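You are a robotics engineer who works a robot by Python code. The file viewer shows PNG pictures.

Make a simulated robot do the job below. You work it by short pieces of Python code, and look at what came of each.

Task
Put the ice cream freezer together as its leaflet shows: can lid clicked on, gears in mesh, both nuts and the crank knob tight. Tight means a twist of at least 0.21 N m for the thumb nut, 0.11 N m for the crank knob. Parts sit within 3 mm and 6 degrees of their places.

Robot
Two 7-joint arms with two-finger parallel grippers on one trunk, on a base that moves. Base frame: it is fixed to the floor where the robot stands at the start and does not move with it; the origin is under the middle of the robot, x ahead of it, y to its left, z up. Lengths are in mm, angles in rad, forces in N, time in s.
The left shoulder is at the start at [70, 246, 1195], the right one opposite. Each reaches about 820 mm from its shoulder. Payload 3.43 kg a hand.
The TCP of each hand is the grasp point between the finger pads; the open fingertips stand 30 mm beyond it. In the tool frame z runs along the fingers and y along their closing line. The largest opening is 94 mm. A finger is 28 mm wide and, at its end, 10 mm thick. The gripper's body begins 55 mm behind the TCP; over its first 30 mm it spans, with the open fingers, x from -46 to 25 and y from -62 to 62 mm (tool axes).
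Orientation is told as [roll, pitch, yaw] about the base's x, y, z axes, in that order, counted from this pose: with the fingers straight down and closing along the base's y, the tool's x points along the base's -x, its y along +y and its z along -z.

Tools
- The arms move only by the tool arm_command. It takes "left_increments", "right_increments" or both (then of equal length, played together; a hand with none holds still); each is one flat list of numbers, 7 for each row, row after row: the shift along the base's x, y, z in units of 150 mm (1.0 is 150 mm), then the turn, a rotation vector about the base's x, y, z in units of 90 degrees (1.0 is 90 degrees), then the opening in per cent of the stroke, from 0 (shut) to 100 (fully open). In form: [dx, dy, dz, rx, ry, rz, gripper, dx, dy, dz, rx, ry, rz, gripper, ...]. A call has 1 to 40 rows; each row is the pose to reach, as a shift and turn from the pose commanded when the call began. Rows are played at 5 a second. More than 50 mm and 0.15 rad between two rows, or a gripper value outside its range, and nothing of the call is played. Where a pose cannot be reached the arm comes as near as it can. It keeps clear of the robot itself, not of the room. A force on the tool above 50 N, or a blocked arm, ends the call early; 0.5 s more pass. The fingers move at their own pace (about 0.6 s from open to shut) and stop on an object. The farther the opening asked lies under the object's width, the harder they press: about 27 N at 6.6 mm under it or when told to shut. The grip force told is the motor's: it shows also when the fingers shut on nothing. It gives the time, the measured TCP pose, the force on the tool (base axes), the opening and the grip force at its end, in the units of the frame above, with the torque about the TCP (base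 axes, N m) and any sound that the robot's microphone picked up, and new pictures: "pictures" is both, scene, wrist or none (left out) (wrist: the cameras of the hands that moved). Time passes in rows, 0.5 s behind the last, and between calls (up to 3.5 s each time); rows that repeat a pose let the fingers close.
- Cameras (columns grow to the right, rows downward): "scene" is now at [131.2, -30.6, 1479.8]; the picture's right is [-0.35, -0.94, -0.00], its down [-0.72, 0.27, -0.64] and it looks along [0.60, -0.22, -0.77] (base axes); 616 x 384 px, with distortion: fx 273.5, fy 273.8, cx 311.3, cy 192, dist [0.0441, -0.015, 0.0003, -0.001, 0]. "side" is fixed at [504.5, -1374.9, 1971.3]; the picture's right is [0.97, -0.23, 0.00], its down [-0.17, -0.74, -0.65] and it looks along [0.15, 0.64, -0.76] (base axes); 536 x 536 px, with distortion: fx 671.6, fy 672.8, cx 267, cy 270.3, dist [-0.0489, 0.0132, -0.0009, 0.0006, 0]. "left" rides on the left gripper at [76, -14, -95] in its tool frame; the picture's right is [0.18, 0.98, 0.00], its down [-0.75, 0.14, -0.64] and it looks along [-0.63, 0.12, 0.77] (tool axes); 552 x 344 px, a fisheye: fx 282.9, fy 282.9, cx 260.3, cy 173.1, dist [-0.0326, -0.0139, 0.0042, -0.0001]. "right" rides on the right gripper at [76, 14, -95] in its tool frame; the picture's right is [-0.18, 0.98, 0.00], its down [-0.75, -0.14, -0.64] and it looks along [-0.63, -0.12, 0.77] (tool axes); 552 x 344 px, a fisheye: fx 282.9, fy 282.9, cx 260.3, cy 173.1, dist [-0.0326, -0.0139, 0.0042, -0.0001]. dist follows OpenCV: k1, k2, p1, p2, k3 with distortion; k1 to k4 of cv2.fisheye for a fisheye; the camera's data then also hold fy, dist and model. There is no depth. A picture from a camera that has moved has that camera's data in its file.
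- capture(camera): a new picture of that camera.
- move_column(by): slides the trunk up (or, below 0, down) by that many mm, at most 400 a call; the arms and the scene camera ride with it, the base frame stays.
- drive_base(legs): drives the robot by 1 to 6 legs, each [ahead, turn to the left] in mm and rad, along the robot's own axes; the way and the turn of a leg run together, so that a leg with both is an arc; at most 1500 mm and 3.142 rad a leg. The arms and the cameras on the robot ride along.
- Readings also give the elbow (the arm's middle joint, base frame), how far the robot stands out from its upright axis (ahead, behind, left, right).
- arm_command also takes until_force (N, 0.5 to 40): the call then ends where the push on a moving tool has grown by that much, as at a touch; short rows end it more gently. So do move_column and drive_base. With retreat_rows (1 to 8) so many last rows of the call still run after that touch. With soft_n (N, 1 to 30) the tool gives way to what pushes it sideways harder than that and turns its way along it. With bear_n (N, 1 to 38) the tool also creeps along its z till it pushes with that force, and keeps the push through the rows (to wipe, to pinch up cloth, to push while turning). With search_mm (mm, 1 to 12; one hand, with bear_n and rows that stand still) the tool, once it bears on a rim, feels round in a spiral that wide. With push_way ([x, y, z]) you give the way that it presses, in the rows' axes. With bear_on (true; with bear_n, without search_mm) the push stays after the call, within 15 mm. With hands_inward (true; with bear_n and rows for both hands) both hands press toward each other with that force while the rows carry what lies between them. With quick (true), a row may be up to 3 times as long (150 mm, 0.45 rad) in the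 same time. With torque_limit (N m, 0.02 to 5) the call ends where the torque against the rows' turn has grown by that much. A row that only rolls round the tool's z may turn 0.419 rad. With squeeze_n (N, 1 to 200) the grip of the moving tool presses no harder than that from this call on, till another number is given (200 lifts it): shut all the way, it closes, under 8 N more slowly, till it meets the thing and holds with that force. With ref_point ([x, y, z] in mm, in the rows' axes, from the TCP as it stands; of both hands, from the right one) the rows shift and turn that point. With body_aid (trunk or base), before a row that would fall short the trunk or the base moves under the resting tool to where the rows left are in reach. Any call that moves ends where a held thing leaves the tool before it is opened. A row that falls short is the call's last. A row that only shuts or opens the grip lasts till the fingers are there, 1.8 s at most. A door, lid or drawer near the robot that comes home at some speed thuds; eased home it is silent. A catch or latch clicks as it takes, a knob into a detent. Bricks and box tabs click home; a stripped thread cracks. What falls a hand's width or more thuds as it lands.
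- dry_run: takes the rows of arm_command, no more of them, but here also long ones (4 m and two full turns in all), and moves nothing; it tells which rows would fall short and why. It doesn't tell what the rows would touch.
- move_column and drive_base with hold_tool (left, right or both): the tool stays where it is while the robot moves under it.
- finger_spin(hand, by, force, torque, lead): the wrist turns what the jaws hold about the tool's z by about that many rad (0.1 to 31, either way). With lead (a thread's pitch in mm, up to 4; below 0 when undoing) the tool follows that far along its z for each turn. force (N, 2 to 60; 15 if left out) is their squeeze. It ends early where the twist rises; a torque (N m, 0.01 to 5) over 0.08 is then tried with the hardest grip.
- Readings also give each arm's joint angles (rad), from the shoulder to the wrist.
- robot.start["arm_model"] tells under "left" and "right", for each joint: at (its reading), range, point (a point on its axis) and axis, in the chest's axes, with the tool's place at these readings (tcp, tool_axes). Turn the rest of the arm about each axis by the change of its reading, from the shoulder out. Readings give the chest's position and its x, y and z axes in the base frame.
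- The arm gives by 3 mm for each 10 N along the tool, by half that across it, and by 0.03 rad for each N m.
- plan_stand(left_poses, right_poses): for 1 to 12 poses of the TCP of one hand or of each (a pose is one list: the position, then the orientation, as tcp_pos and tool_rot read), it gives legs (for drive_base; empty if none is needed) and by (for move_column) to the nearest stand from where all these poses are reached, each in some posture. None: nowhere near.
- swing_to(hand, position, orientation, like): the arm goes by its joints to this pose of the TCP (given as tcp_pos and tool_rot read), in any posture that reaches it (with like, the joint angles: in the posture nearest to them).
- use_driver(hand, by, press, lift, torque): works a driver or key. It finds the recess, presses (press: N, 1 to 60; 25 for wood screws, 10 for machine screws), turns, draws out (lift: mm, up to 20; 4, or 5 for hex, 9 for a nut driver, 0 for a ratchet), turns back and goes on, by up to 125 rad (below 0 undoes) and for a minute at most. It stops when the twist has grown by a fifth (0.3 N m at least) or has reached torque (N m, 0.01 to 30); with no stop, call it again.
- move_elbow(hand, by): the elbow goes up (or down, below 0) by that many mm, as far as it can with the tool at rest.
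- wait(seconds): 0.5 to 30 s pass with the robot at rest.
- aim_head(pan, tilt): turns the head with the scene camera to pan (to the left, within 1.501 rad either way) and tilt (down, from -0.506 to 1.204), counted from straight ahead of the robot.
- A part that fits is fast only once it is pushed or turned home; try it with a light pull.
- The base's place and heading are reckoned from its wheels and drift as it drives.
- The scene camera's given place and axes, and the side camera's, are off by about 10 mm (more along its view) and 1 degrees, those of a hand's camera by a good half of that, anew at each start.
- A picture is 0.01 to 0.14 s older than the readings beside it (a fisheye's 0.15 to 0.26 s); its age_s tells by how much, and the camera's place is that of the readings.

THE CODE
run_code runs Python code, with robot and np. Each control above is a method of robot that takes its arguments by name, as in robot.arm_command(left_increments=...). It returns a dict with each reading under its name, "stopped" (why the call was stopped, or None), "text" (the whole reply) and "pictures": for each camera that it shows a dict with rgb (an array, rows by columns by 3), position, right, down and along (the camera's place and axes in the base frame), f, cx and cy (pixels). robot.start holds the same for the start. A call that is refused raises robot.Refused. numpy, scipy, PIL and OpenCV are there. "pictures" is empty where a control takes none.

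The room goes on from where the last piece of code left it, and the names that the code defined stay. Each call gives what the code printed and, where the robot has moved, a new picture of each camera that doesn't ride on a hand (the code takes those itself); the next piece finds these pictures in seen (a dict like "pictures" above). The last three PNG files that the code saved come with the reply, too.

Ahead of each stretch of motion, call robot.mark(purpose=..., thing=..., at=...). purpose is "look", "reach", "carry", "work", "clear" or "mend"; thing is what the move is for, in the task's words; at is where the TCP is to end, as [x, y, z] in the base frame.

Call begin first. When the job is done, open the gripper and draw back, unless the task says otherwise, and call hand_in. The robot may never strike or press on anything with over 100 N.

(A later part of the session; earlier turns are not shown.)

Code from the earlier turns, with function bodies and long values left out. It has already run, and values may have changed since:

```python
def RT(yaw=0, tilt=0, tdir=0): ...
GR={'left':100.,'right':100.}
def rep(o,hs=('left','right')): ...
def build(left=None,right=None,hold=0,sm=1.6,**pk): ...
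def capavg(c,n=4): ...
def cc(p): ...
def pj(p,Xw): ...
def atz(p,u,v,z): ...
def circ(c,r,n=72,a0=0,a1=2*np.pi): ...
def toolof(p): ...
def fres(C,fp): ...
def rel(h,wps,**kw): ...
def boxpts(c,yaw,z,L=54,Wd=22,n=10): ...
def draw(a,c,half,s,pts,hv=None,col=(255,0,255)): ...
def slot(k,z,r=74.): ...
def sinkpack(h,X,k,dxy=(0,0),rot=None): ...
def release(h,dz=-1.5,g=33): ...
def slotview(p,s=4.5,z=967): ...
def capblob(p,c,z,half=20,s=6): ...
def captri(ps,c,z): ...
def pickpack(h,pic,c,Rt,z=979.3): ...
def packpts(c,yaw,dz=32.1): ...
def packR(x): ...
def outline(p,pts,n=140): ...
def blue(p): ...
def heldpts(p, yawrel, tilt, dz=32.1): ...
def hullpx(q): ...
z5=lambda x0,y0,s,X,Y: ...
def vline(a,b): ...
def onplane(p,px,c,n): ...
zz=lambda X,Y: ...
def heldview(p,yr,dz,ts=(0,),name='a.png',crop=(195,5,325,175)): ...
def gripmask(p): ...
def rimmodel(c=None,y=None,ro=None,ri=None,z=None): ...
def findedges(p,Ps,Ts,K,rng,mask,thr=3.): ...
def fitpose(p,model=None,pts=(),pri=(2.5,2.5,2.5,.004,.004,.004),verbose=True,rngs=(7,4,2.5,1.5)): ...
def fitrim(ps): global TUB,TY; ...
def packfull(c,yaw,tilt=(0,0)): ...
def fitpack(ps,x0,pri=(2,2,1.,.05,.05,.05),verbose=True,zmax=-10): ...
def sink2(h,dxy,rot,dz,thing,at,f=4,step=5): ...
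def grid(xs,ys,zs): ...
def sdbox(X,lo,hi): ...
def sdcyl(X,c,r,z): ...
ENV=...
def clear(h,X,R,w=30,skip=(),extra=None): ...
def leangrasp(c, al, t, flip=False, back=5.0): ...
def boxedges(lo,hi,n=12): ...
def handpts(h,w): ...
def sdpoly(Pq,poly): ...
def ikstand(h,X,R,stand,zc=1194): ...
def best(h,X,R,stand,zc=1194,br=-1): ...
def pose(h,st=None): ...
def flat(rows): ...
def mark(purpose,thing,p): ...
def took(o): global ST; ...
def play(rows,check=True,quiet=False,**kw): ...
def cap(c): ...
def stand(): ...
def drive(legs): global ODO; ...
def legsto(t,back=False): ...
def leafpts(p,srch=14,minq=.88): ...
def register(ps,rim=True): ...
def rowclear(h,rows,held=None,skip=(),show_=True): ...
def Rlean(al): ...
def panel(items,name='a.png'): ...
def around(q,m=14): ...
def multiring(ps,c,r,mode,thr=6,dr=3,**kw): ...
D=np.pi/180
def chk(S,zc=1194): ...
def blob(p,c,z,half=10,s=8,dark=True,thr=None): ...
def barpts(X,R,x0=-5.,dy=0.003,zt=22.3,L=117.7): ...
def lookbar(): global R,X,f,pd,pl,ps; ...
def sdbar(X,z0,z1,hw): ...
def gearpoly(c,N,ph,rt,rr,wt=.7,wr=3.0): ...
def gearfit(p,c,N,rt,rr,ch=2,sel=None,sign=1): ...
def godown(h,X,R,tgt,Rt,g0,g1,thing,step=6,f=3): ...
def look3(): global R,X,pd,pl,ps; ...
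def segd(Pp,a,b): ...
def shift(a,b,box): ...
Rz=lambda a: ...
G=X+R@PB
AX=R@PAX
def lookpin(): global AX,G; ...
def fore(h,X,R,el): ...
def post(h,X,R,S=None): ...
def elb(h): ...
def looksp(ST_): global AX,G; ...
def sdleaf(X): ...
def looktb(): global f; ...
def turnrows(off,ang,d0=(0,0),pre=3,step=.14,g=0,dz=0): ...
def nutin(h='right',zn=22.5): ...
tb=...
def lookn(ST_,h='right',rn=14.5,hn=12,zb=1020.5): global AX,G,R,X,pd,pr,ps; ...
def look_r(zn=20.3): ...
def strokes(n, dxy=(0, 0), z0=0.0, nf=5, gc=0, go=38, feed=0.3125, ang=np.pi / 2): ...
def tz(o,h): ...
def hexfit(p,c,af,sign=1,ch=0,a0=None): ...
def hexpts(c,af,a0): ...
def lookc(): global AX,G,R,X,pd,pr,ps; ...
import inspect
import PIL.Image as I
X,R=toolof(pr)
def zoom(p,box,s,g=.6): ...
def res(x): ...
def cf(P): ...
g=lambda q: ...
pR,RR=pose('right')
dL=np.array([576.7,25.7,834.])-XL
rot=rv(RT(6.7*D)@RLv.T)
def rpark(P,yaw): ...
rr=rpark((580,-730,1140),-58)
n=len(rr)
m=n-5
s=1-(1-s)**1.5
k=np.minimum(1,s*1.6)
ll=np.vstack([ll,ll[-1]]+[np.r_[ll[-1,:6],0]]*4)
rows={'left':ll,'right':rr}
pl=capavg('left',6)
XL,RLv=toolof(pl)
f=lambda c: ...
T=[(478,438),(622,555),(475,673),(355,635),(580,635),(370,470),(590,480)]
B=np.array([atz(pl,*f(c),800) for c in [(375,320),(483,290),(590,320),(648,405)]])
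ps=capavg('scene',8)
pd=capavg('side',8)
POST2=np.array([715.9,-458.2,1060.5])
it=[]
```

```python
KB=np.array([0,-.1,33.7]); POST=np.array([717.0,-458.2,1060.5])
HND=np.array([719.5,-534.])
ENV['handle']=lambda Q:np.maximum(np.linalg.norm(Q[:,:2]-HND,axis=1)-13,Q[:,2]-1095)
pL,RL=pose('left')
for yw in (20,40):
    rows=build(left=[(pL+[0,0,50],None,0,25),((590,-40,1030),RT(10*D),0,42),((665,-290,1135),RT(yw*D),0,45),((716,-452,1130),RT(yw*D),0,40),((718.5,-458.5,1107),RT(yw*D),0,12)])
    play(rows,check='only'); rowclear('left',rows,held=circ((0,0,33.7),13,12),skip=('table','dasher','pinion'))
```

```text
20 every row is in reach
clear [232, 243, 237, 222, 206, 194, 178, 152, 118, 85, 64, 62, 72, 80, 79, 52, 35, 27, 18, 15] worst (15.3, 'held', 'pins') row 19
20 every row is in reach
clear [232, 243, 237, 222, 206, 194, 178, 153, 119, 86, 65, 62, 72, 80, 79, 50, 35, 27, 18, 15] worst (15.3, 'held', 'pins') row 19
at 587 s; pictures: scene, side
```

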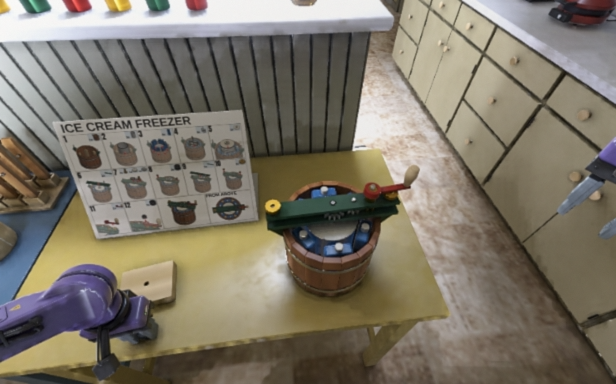

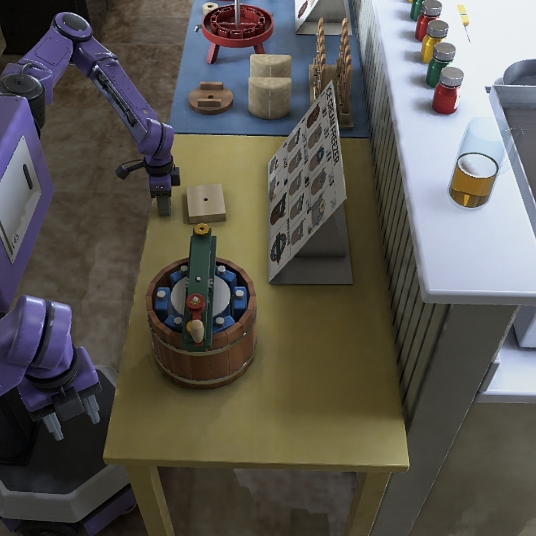

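```python
yw=20
rows=build(left=[(pL+[0,0,50],None,0,25),((590,-40,1030),RT(10*D),0,42),((665,-290,1135),RT(yw*D),0,45),((716,-452,1130),RT(yw*D),0,40),((718.5,-458.5,1107),RT(yw*D),0,12)])
mark('carry','crank knob',(718.5,-458.5,1095)); o=play(rows)
def lookk():
    global G,AX,X,R,pl,ps,pd
    pl=capavg('left',5); ps=capavg('scene',5); pd=capavg('side',6)
    try: fitpose(ps,pts=leafpts(ps),pri=(.7,.7,.7,.001,.001,.001))
    except Exception as e: print('scene fit',e)
    fitpose(pl,pri=(1.5,1.5,1.5,.002,.002,.002),rngs=(4,2.5,1.5)); X,R=toolof(pl)
    G=X+R@KB; AX=-R[:,2]; print('base',G.round(1),'axis',AX.round(3))
    pp=np.vstack([circ(POST,3.5,12),circ((*POST[:2],1052),16,24),circ((*POST[:2],1038.6),16,24),circ(G,12.5,18),circ(G+16.5*AX,9.8,18),tb])
    it=[]
    for q,hw,s in ((pl,60,6),(pd,25,12),(ps,25,12)):
        c=pj(q,(POST-[0,0,10]+G)/2)[0].round().astype(int); it.append((q,(max(c[0]-hw,0),max(c[1]-hw,0),c[0]+hw,c[1]+hw),s,pj(q,pp)))
    panel(it,'a.png')
lookk()
```

```text
t=592 stopped=None
 left p=[ 719.7 -457.9 1107.1] rpy=[-0.001  0.003  0.347] F=[ 0.1 -0.2 -0.3] T=[-0.01 -0.04 -0.01] w=24.9 gf=27.0 q=[ 1.88 -0.28  1.59  0.9  -0.57 -2.1   2.28]
 left joints allow a turn about the tool's z of: [5.76, -0.873]
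scene 290 n 141 med 0.16 extra [-0.7 -0.2  0.5] [0.0016 0.0003 0.0004] 
left 289 n 83 med 0.11 extra [ 1.3 -0.8 -1.1] [ 0.0007 -0.0005 -0.007 ] tool [ 717.5 -457.5 1107.7] shift [-1.8  0.5  0.4] [0.004 0.003 0.341]
base [ 717.3 -457.5 1074. ] axis [ 0.005 -0.003  1.   ]
at 592 s; pictures: scene, side, a.png
```

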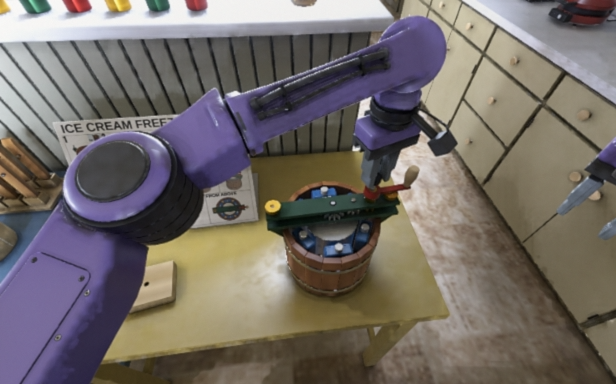

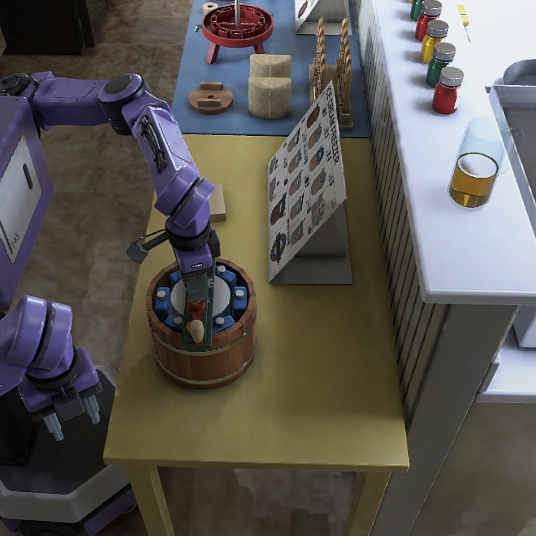

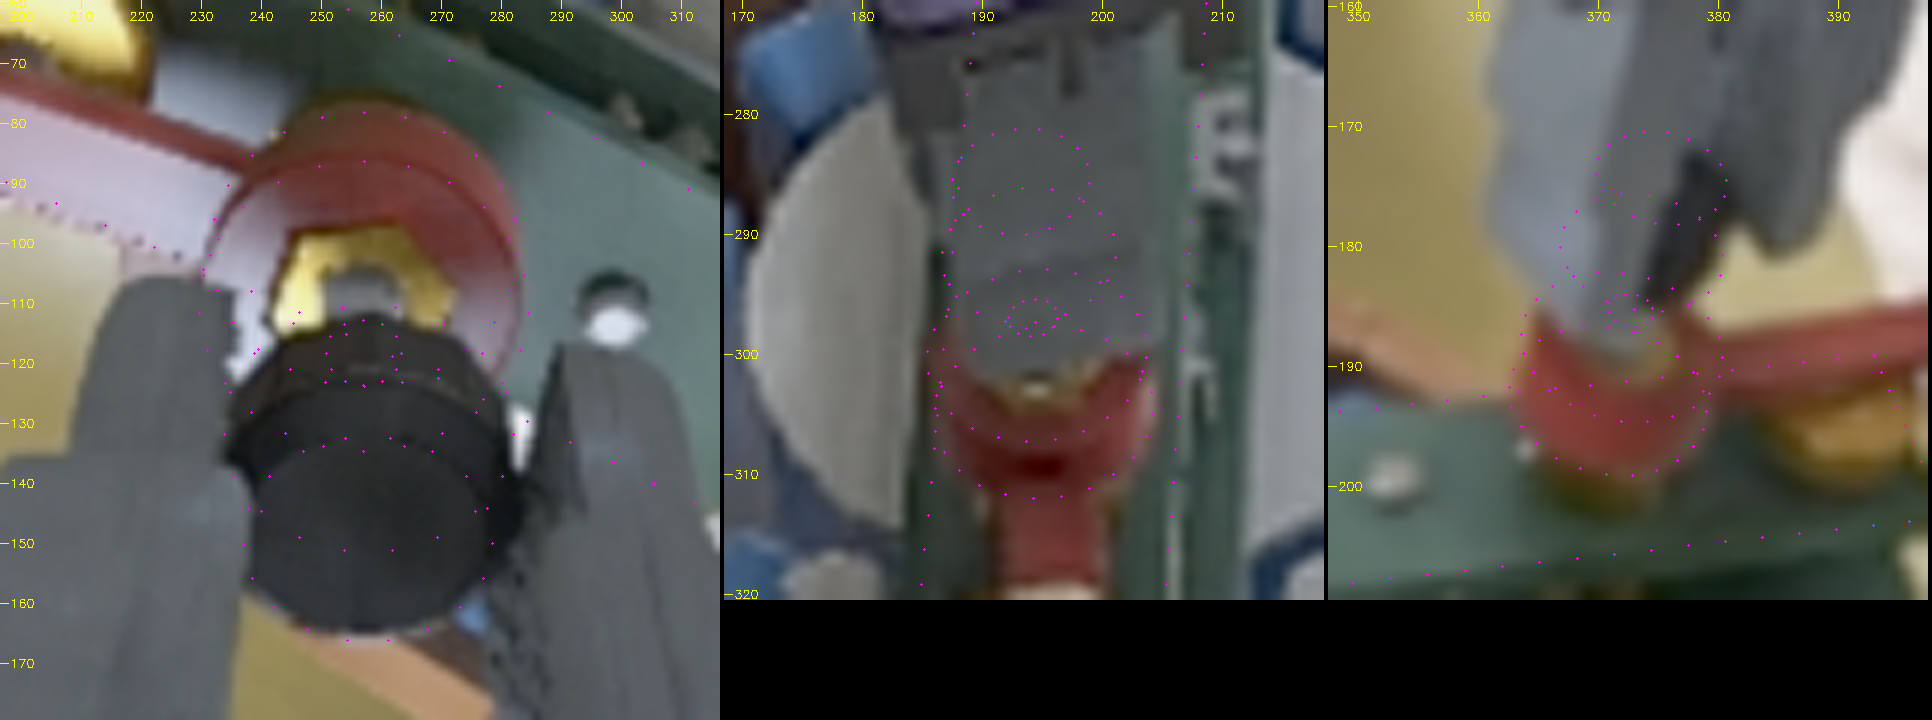

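```python
mark('carry','crank knob',(719.3,-458.6,1090))
rows=np.array([[-.3,-.7,-z,-.002,-.002,0,0] for z in (3,6.5,9.5,12,14,16,18,20)],float)
o=play({'left':rows},until_force=4); lookk()
```

```text
t=594 stopped=stopped in row 8 (left hand): the force on the tool changed by as much as was asked; the commanded pose now lies on the row's line, as far along as the tool got
 left p=[ 718.8 -459.  1091.8] rpy=[-0.003  0.001  0.347] F=[-0.6  1.  -0.4] T=[0.03 0.01 0.  ] w=24.9 gf=27.2 q=[ 1.86 -0.27  1.57  0.93 -0.6  -2.06  2.27]
 left joints allow a turn about the tool's z of: [3.316, -0.873] | stopped in row 8 (left hand): the force on the tool changed by as much as was asked; the commanded pose now lies on the row's line, as far along as the tool got
scene 293 n 140 med 0.15 extra [-0.8 -0.2  0.5] [0.0015 0.     0.0005] 
left 292 n 90 med 0.12 extra [ 1.9 -1.5  0.2] [ 0.0004  0.0003 -0.0094] tool [ 716.5 -458.7 1090.4] shift [-1.8  1.1 -1. ] [0.004 0.003 0.34 ]
base [ 716.4 -458.7 1056.7] axis [ 0.004 -0.003  1.   ]
at 594 s; pictures: scene, side, a.png
```

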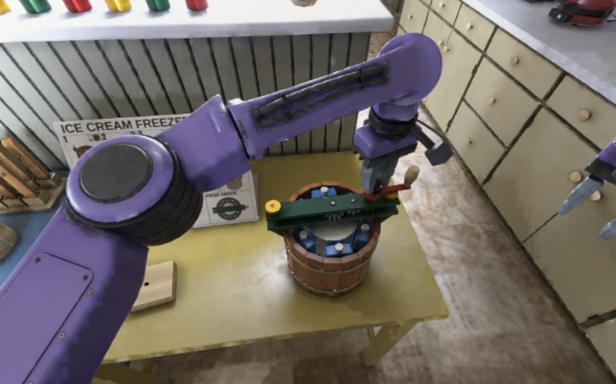

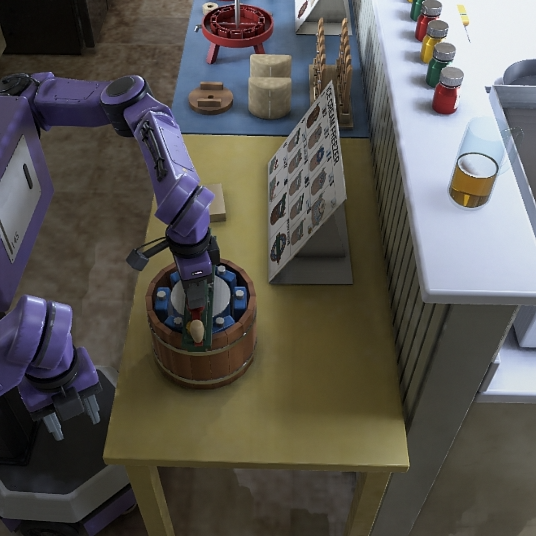

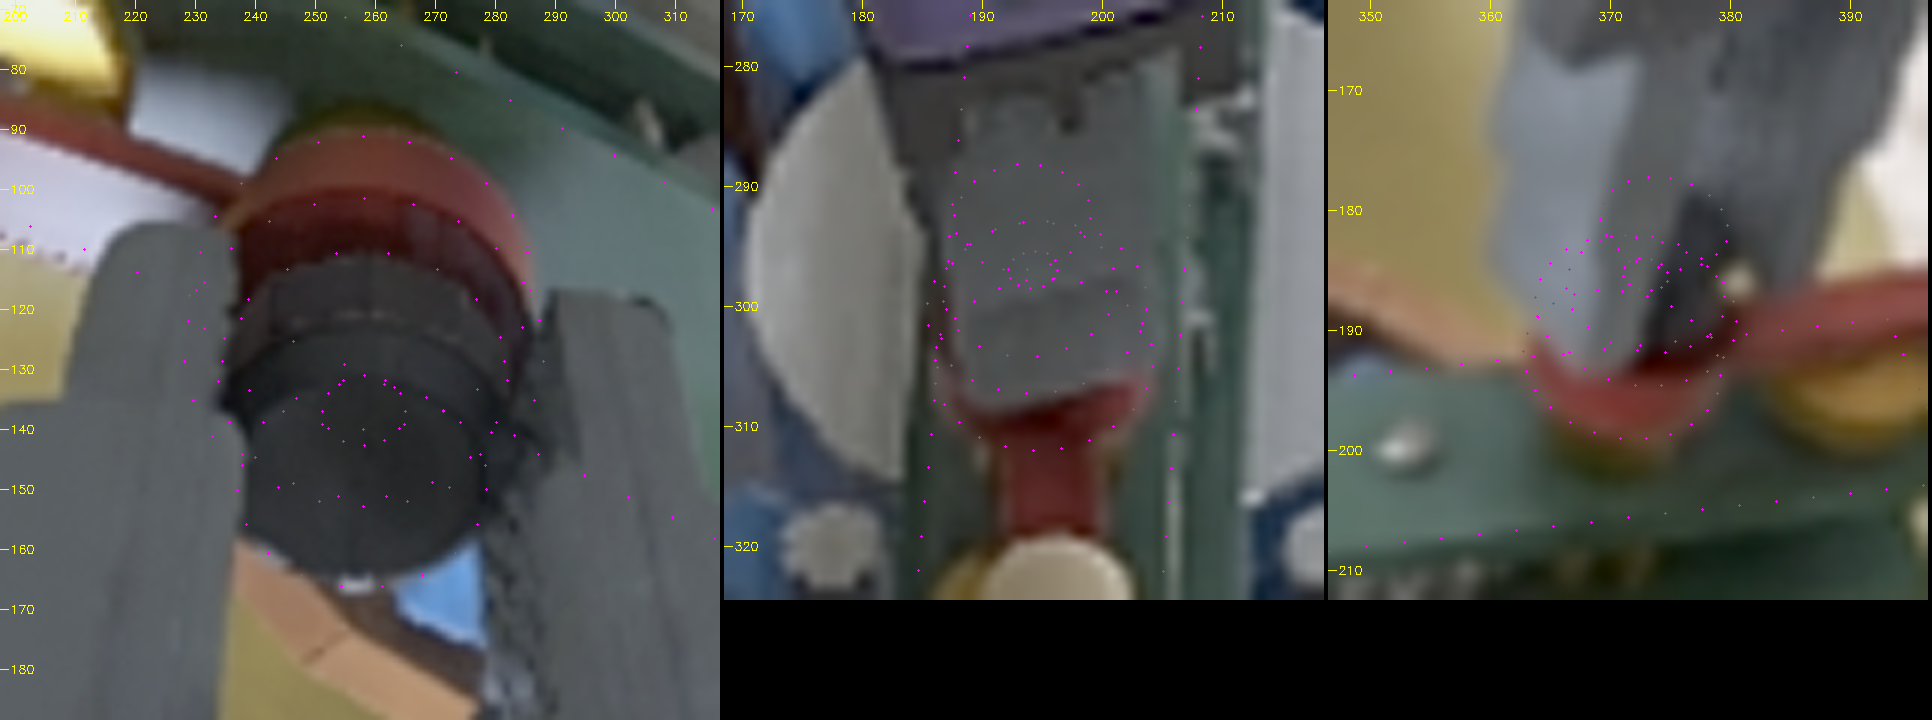

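```python
pL,RL=pose('left')
a=np.r_[0,0,np.arange(1,21)*.14]
rows={'left':np.c_[np.full(len(a),.1),np.full(len(a),.2),np.zeros((len(a),3)),-a,np.zeros(len(a))]}
mark('work','crank knob',(718.8,-458.8,1089))
o=play(rows,bear_n=4,torque_limit=.15); print(tz(o,'left')); lookk()
```

```text
t=599 stopped=None
 left p=[ 720.2 -457.8 1090.4] rpy=[ 2.000e-03  4.000e-03 -2.442e+00] F=[3.1 1.2 3.5] T=[-0.03 -0.05  0.01] w=24.9 gf=26.9 q=[ 1.66 -0.3   1.87  0.93 -0.82 -2.33 -0.34]
 left joints allow a turn about the tool's z of: [1.571, -3.665]
0.01
scene 296 n 137 med 0.14 extra [-0.9  0.2  0.4] [ 0.0006  0.0001 -0.0002] 
left 295 n 79 med 0.13 extra [-0.5  0.5  2.3] [-0.0007  0.0001  0.0167] tool [ 718.5 -458.9 1089.8] shift [-1.6 -1.1 -1.5] [-0.008  0.003 -2.431]
base [ 718.3 -458.5 1056.1] axis [ 0.003 -0.008  1.   ]
at 599 s; pictures: scene, side, a.png
```

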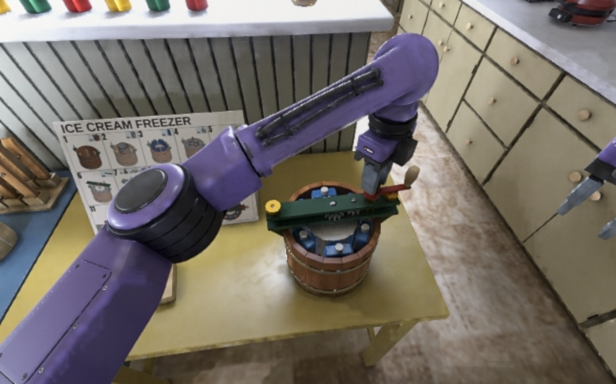

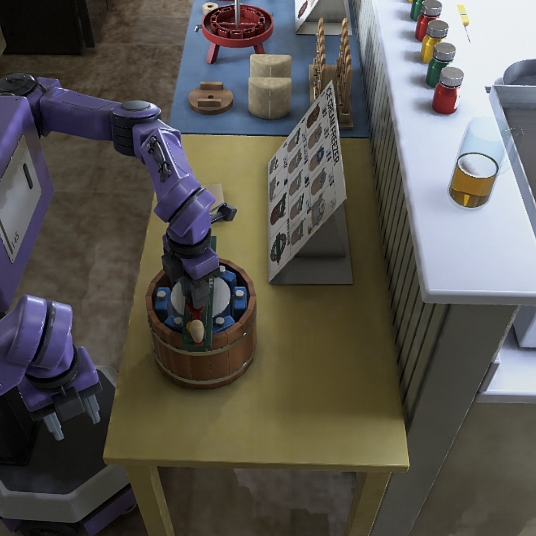

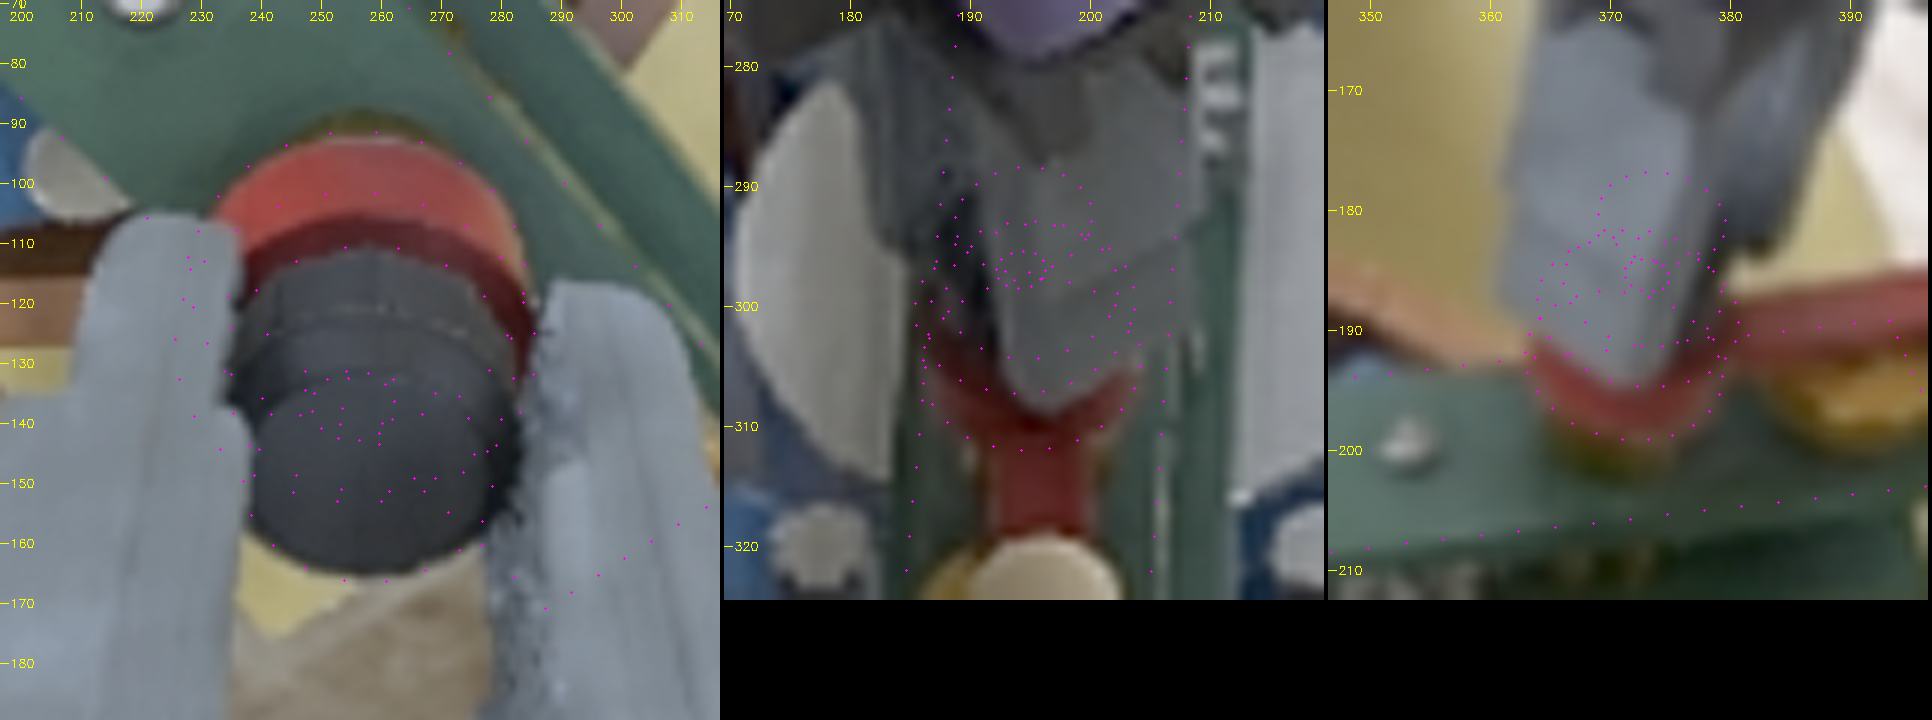

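```python
mark('work','crank knob',(719.5,-458.3,1086))
o=took(robot.finger_spin(hand='left',by=31,force=15,torque=.17,lead=1.25)); rep(o,['left']); print(o['text'][:900])
GR['left']=o['left_gripper_width']/.942
lookk()
```

```text
t=656 stopped=None
 left p=[ 718.8 -459.5 1087.4] rpy=[-0.01   0.004  2.419] F=[-0.2  0.   1. ] T=[-0.01  0.04 -0.01] w=38.7 gf=0.0 q=[ 2.09 -0.31  1.21  0.94 -0.32 -1.79 -2.16]
 fingers rolled: 10.105 | strokes: 7 | left_mean force: [0.17, 0.11, 0.15] | right_mean force: [0.04, 0.14, -0.21]
time_s: 656.5
left_tcp_pos: [577.4, -625.6, 1087.4]
left_tool_rot: [-0.01, 0.004, 2.16]
left_ft_force: [-0.2, 0.1, 1.0]
left_mean force: [0.17, 0.11, 0.15]
left_ft_torque: [0.0, 0.04, -0.01]
left_gripper_width: 38.7
left_gripper_force: 0.0
left_joint angles: [2.087, -0.309, 1.208, 0.939, -0.316, -1.794, -2.157]
left_elbow: [498.5, -298.2, 1285.7]
right_tcp_pos: [371.9, -853.0, 1137.5]
right_tool_rot: [-0.007, -0.003, -1.274]
right_ft_force: [0.3, 0.0, -0.3]
right_mean force: [0.04, 0.14, -0.21]
right_ft_torque: [-0.02, -0.02, 0.0]
right_gripper_width: 43.3
right_gripper_force: 0.1
right_joint angles: [1.941, 1.686, 1.738, 2.084, -0.044, -2.854, 2.733]
right_elbow: [78.7, -873.4, 1166.4]
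trunk travel left (down, up): [-743.0, 97.0]
robot x, y, heading: [163.0, -341.3, -0.279]
stands out: [568.0, 272.0, 314.0, 601.0]
chest position: [166.7, -340.7, 1162.8]
chest axes: [[0.9608, -0.2772, -0
scene 299 n 142 med 0.16 extra [-0.9 -0.1  0.5] [ 0.0013  0.     -0.0001] 
left 298 n 99 med 0.2 extra [2.5 0.9 1.7] [ 0.      0.0111 -0.0031] tool [ 716.4 -459.7 1086.1] shift [-2.1 -0.1 -0.8] [-1.60e-02  2.00e-03  2.41e+00]
base [ 716.9 -459.3 1052.4] axis [-0.012 -0.011  1.   ]
at 656 s; pictures: scene, side, a.png
```

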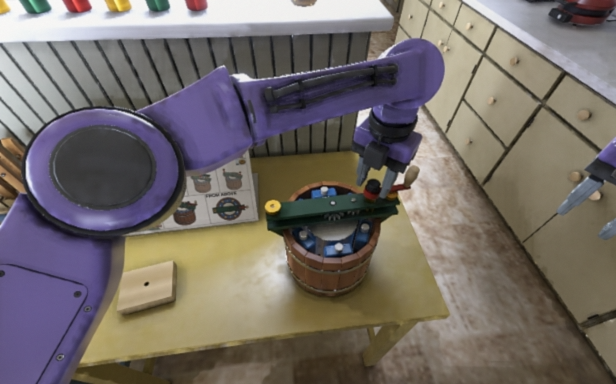

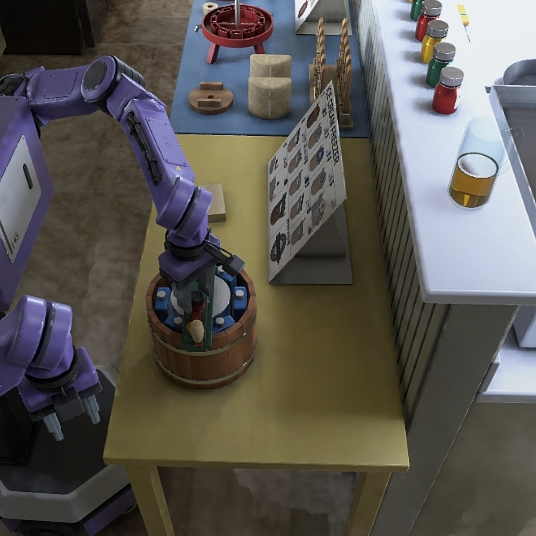

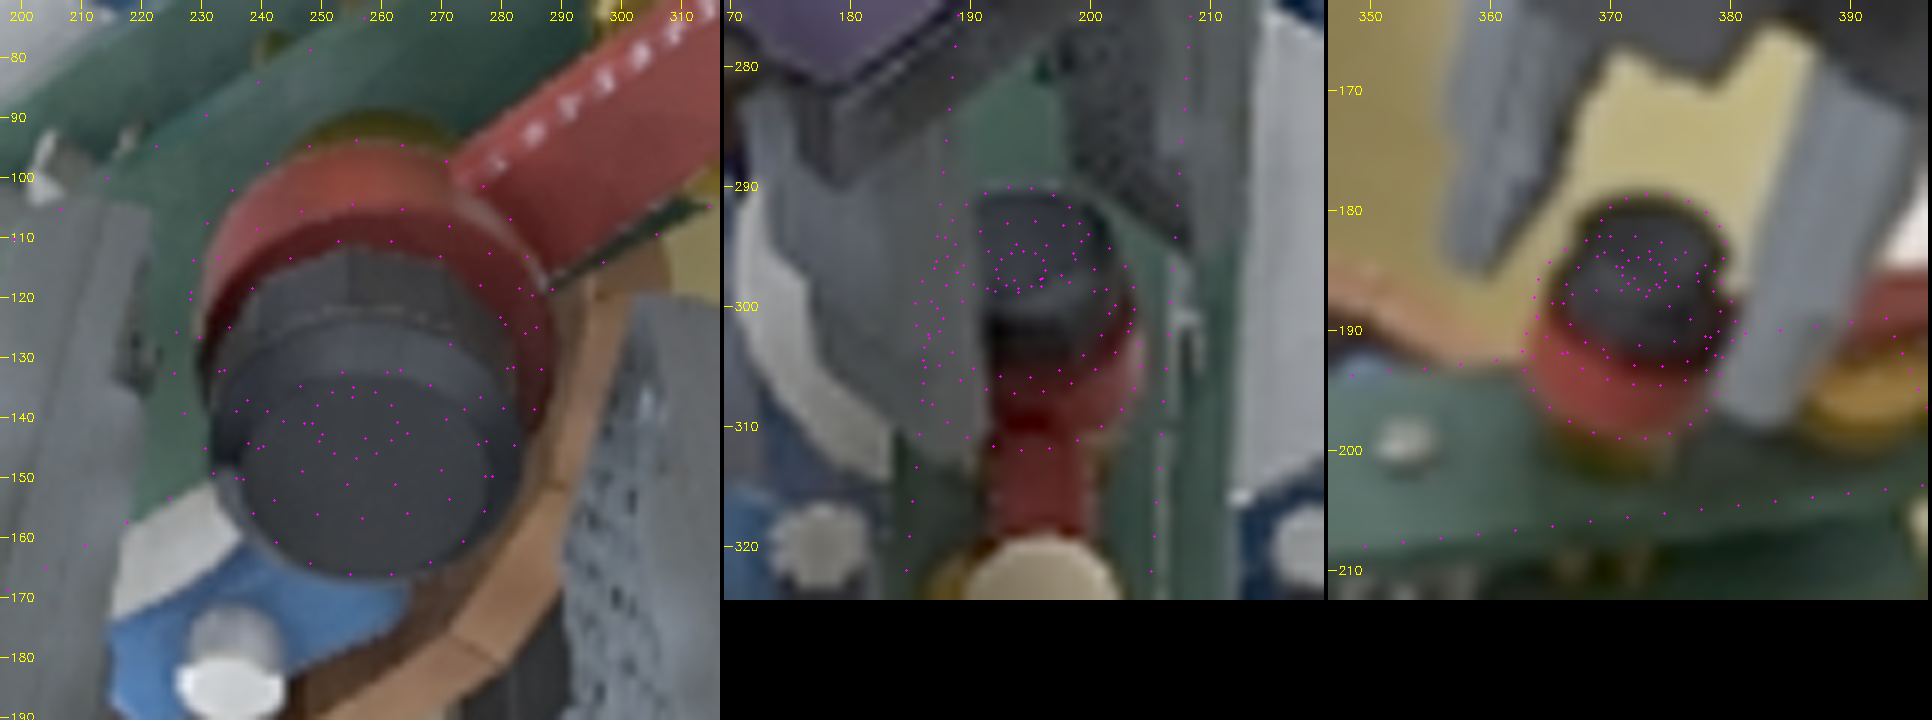

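```python
print(o['text'][850:]); print({k:v for k,v in o.items() if k not in ('text','pictures','odo') and not k.startswith(('right','chest'))})
```

```text
-340.7, 1162.8]
chest axes: [[0.9608, -0.2772, -0.0001], [0.2772, 0.9608, 0.0003], [0.0, -0.0003, 1.0]]
head pan, tilt: [-0.098, 0.88]
fingers rolled: 10.105
strokes: 7
{'stopped': None, 'time_s': 656.5, 'left_tcp_pos': [577.4, -625.6, 1087.4], 'left_tool_rot': [-0.01, 0.004, 2.16], 'left_ft_force': [-0.2, 0.1, 1.0], 'left_mean force': [0.17, 0.11, 0.15], 'left_ft_torque': [0.0, 0.04, -0.01], 'left_gripper_width': 38.7, 'left_gripper_force': 0.0, 'left_joint angles': [2.087, -0.309, 1.208, 0.939, -0.316, -1.794, -2.157], 'left_elbow': [498.5, -298.2, 1285.7], 'trunk travel left (down, up)': [-743.0, 97.0], 'robot x, y, heading': [163.0, -341.3, -0.279], 'stands out': [568.0, 272.0, 314.0, 601.0], 'head pan, tilt': [-0.098, 0.88], 'fingers rolled': 10.105, 'strokes': 7}
at 656 s; pictures: none, as the robot has not moved
```

```python
mark('work','crank knob',(718.8,-459.3,1086))
o=took(robot.finger_spin(hand='left',by=14,force=15,torque=.17,lead=1.25)); rep(o,['left']); print({k:v for k,v in o.items() if k not in ('text','pictures','odo') and not k.startswith(('right','chest'))}); print(o['text'][:200],'...',o['text'][-300:])
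GR['left']=o['left_gripper_width']/.942
lookk()
```

```text
t=703 stopped=the twist at the wrist rose to the torque asked for
 left p=[ 719.1 -459.3 1085.3] rpy=[-0.005  0.004  1.696] F=[-0.6  0.5 -0.1] T=[0.   0.   0.02] w=39.1 gf=0.0 q=[ 1.99 -0.28  1.35  0.95 -0.46 -1.88 -2.8 ]
 fingers rolled: 5.55 | strokes: 7 | stopped: the twist at the wrist rose to the torque asked for | left_mean force: [-0.4, 0.09, 0.13] | right_mean force: [0.08, -0.19, -0.02]
{'stopped': 'the twist at the wrist rose to the torque asked for', 'time_s': 703.2, 'left_tcp_pos': [577.8, -625.5, 1085.3], 'left_tool_rot': [-0.005, 0.004, 1.437], 'left_ft_force': [-0.5, 0.6, -0.1], 'left_mean force': [-0.4, 0.09, 0.13], 'left_ft_torque': [0.0, 0.0, 0.02], 'left_gripper_width': 39.1, 'left_gripper_force': 0.0, 'left_joint angles': [1.99, -0.276, 1.353, 0.946, -0.457, -1.876, -2.796], 'left_elbow': [512.7, -296.2, 1266.9], 'trunk travel left (down, up)': [-743.0, 97.0], 'robot x, y, heading': [163.0, -341.3, -0.279], 'stands out': [529.0, 272.0, 313.0, 601.0], 'head pan, tilt': [-0.098, 0.88], 'fingers rolled': 5.55, 'strokes': 7}
time_s: 703.2
left_tcp_pos: [577.8, -625.5, 1085.3]
left_tool_rot: [-0.005, 0.004, 1.437]
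left_ft_force: [-0.5, 0.6, -0.1]
left_mean force: [-0.4, 0.09, 0.13]
left_ft_torque: [0.0, 0.0, 0.02]
left_gri ... 279]
stands out: [529.0, 272.0, 313.0, 601.0]
chest position: [166.7, -340.6, 1162.8]
chest axes: [[0.9608, -0.2771, -0.0001], [0.2771, 0.9608, 0.0002], [0.0001, -0.0003, 1.0]]
head pan, tilt: [-0.098, 0.88]
fingers rolled: 5.55
strokes: 7
stopped: the twist at the wrist rose to the torque asked for
scene 302 n 142 med 0.17 extra [-0.8 -0.1  0.9] [ 0.0015  0.0002 -0.0002] 
left 301 n 78 med 0.11 extra [0.8 1.4 0.4] [ 0.0003  0.0007 -0.0169] tool [ 718.  -458.4 1085.6] shift [-1.1  1.   0.6] [0.004 0.006 1.683]
base [ 718.  -458.6 1051.9] axis [0.003 0.007 1.   ]
at 703 s; pictures: scene, side, a.png
```

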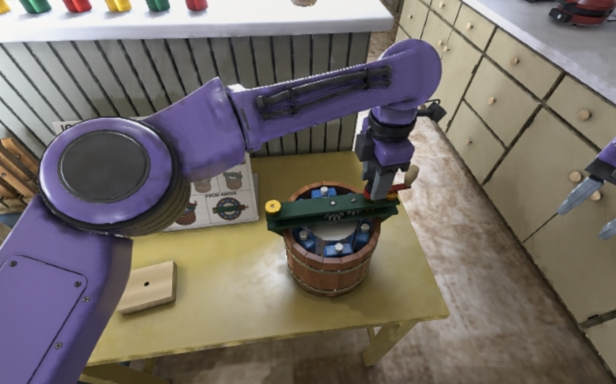

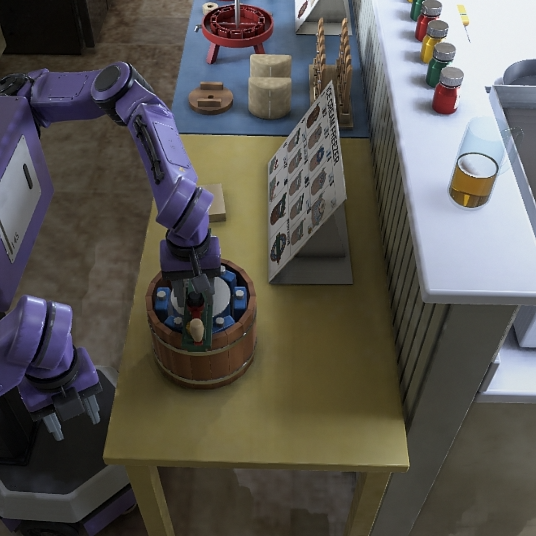

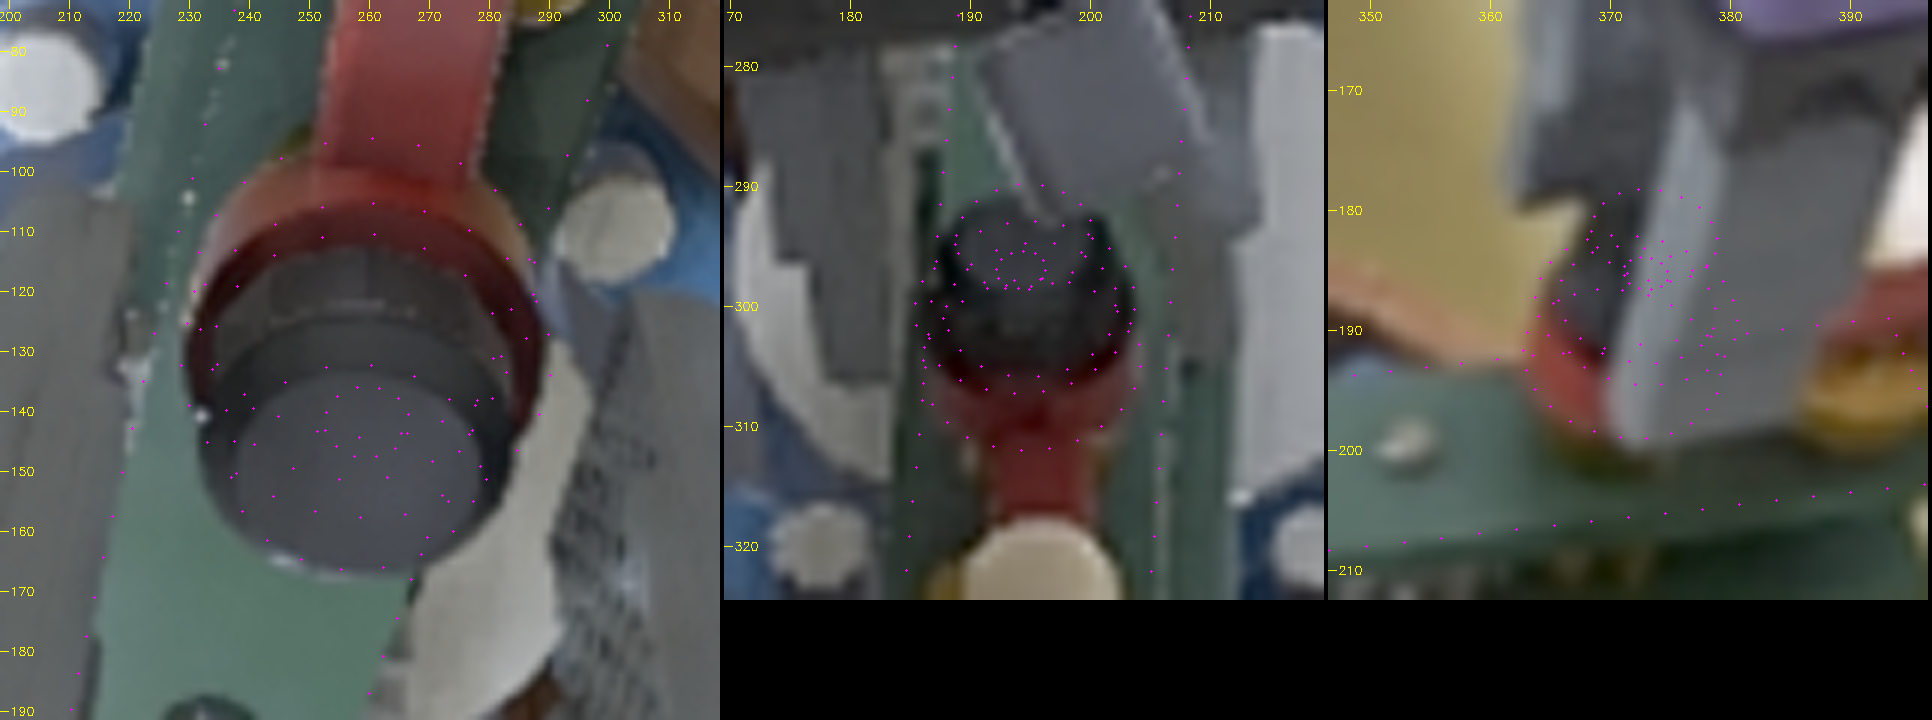

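```python
pL,RL=pose('left')
ok=False
for P,y in [((560,-40,1120),60),((580,-20,1130),40),((560,0,1100),90)]:
    rows=build(left=[(pL+[0,0,34],None,46,16),(pL+[-30,70,55],None,60,35),(P,RT(y*D),80,42)])
    d=play(rows,check='only'); c=rowclear('left',rows,skip=('table','dasher','pinion','pins'))
    if 'every row is in reach' in d['text'] and c>8: ok=True; break
if ok:
    mark('clear','crank knob',P); o=play(rows,check=False)
```

```text
15 every row is in reach
clear [30, 44, 56, 79, 87, 89, 80, 73, 74, 84, 107, 136, 169, 200, 210] worst (28.4, 'finger', 'nutR') row 0
t=707 stopped=None
 left p=[ 559.7  -39.  1121.6] rpy=[-0.005 -0.002  1.043] F=[0.1 0.  0.1] T=[-0.02  0.06  0.02] w=74.8 gf=0.0 q=[ 1.49  1.35  2.24  2.42 -0.09 -2.56 -3.04]
 left joints allow a turn about the tool's z of: [0.175, -6.283]
at 707 s; pictures: scene, side
```

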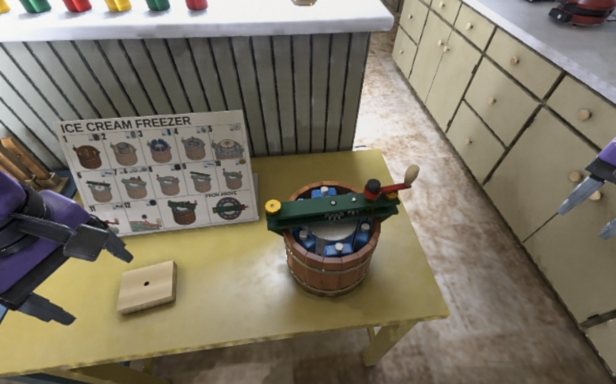

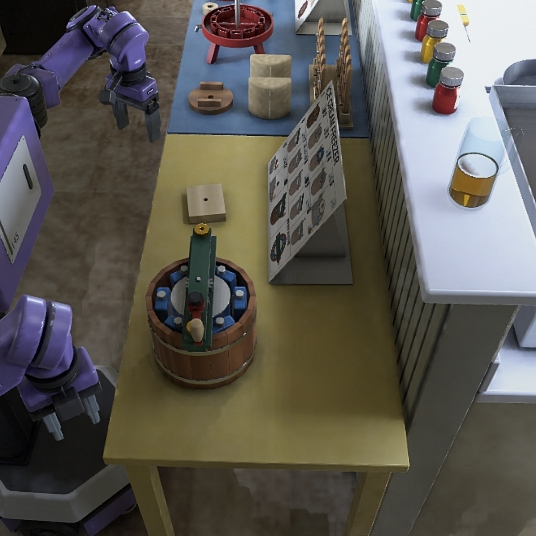

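```python
ps=capavg('scene',10); pd=capavg('side',10); fitpose(ps,pts=leafpts(ps),pri=(.7,.7,.7,.001,.001,.001))
a=zoom(ps,(255,155,430,305),6,.7); b=zoom(pd,(135,210,270,395),5,.7)
im=I.new('RGB',(a.width+b.width,max(a.height,b.height))); im.paste(a,(0,0)); im.paste(b,(a.width,0)); im.save('a.png')
zoom(ps,(120,185,262,240),10,.9).save('b.png')
s0=robot.start['pictures']['side']['rgb']
im=I.new('RGB',(1072,536)); im.paste(I.fromarray(s0.astype(np.uint8)),(0,0)); im.paste(I.fromarray(pd['rgb'].astype(np.uint8)),(536,0)); im.resize((1608,804),I.BICUBIC).save('c.png')
```

```text
scene 304 n 142 med 0.13 extra [-0.7  0.1  0.3] [ 0.0012  0.0004 -0.0005]
at 707 s; pictures: a.png, b.png, c.png
```

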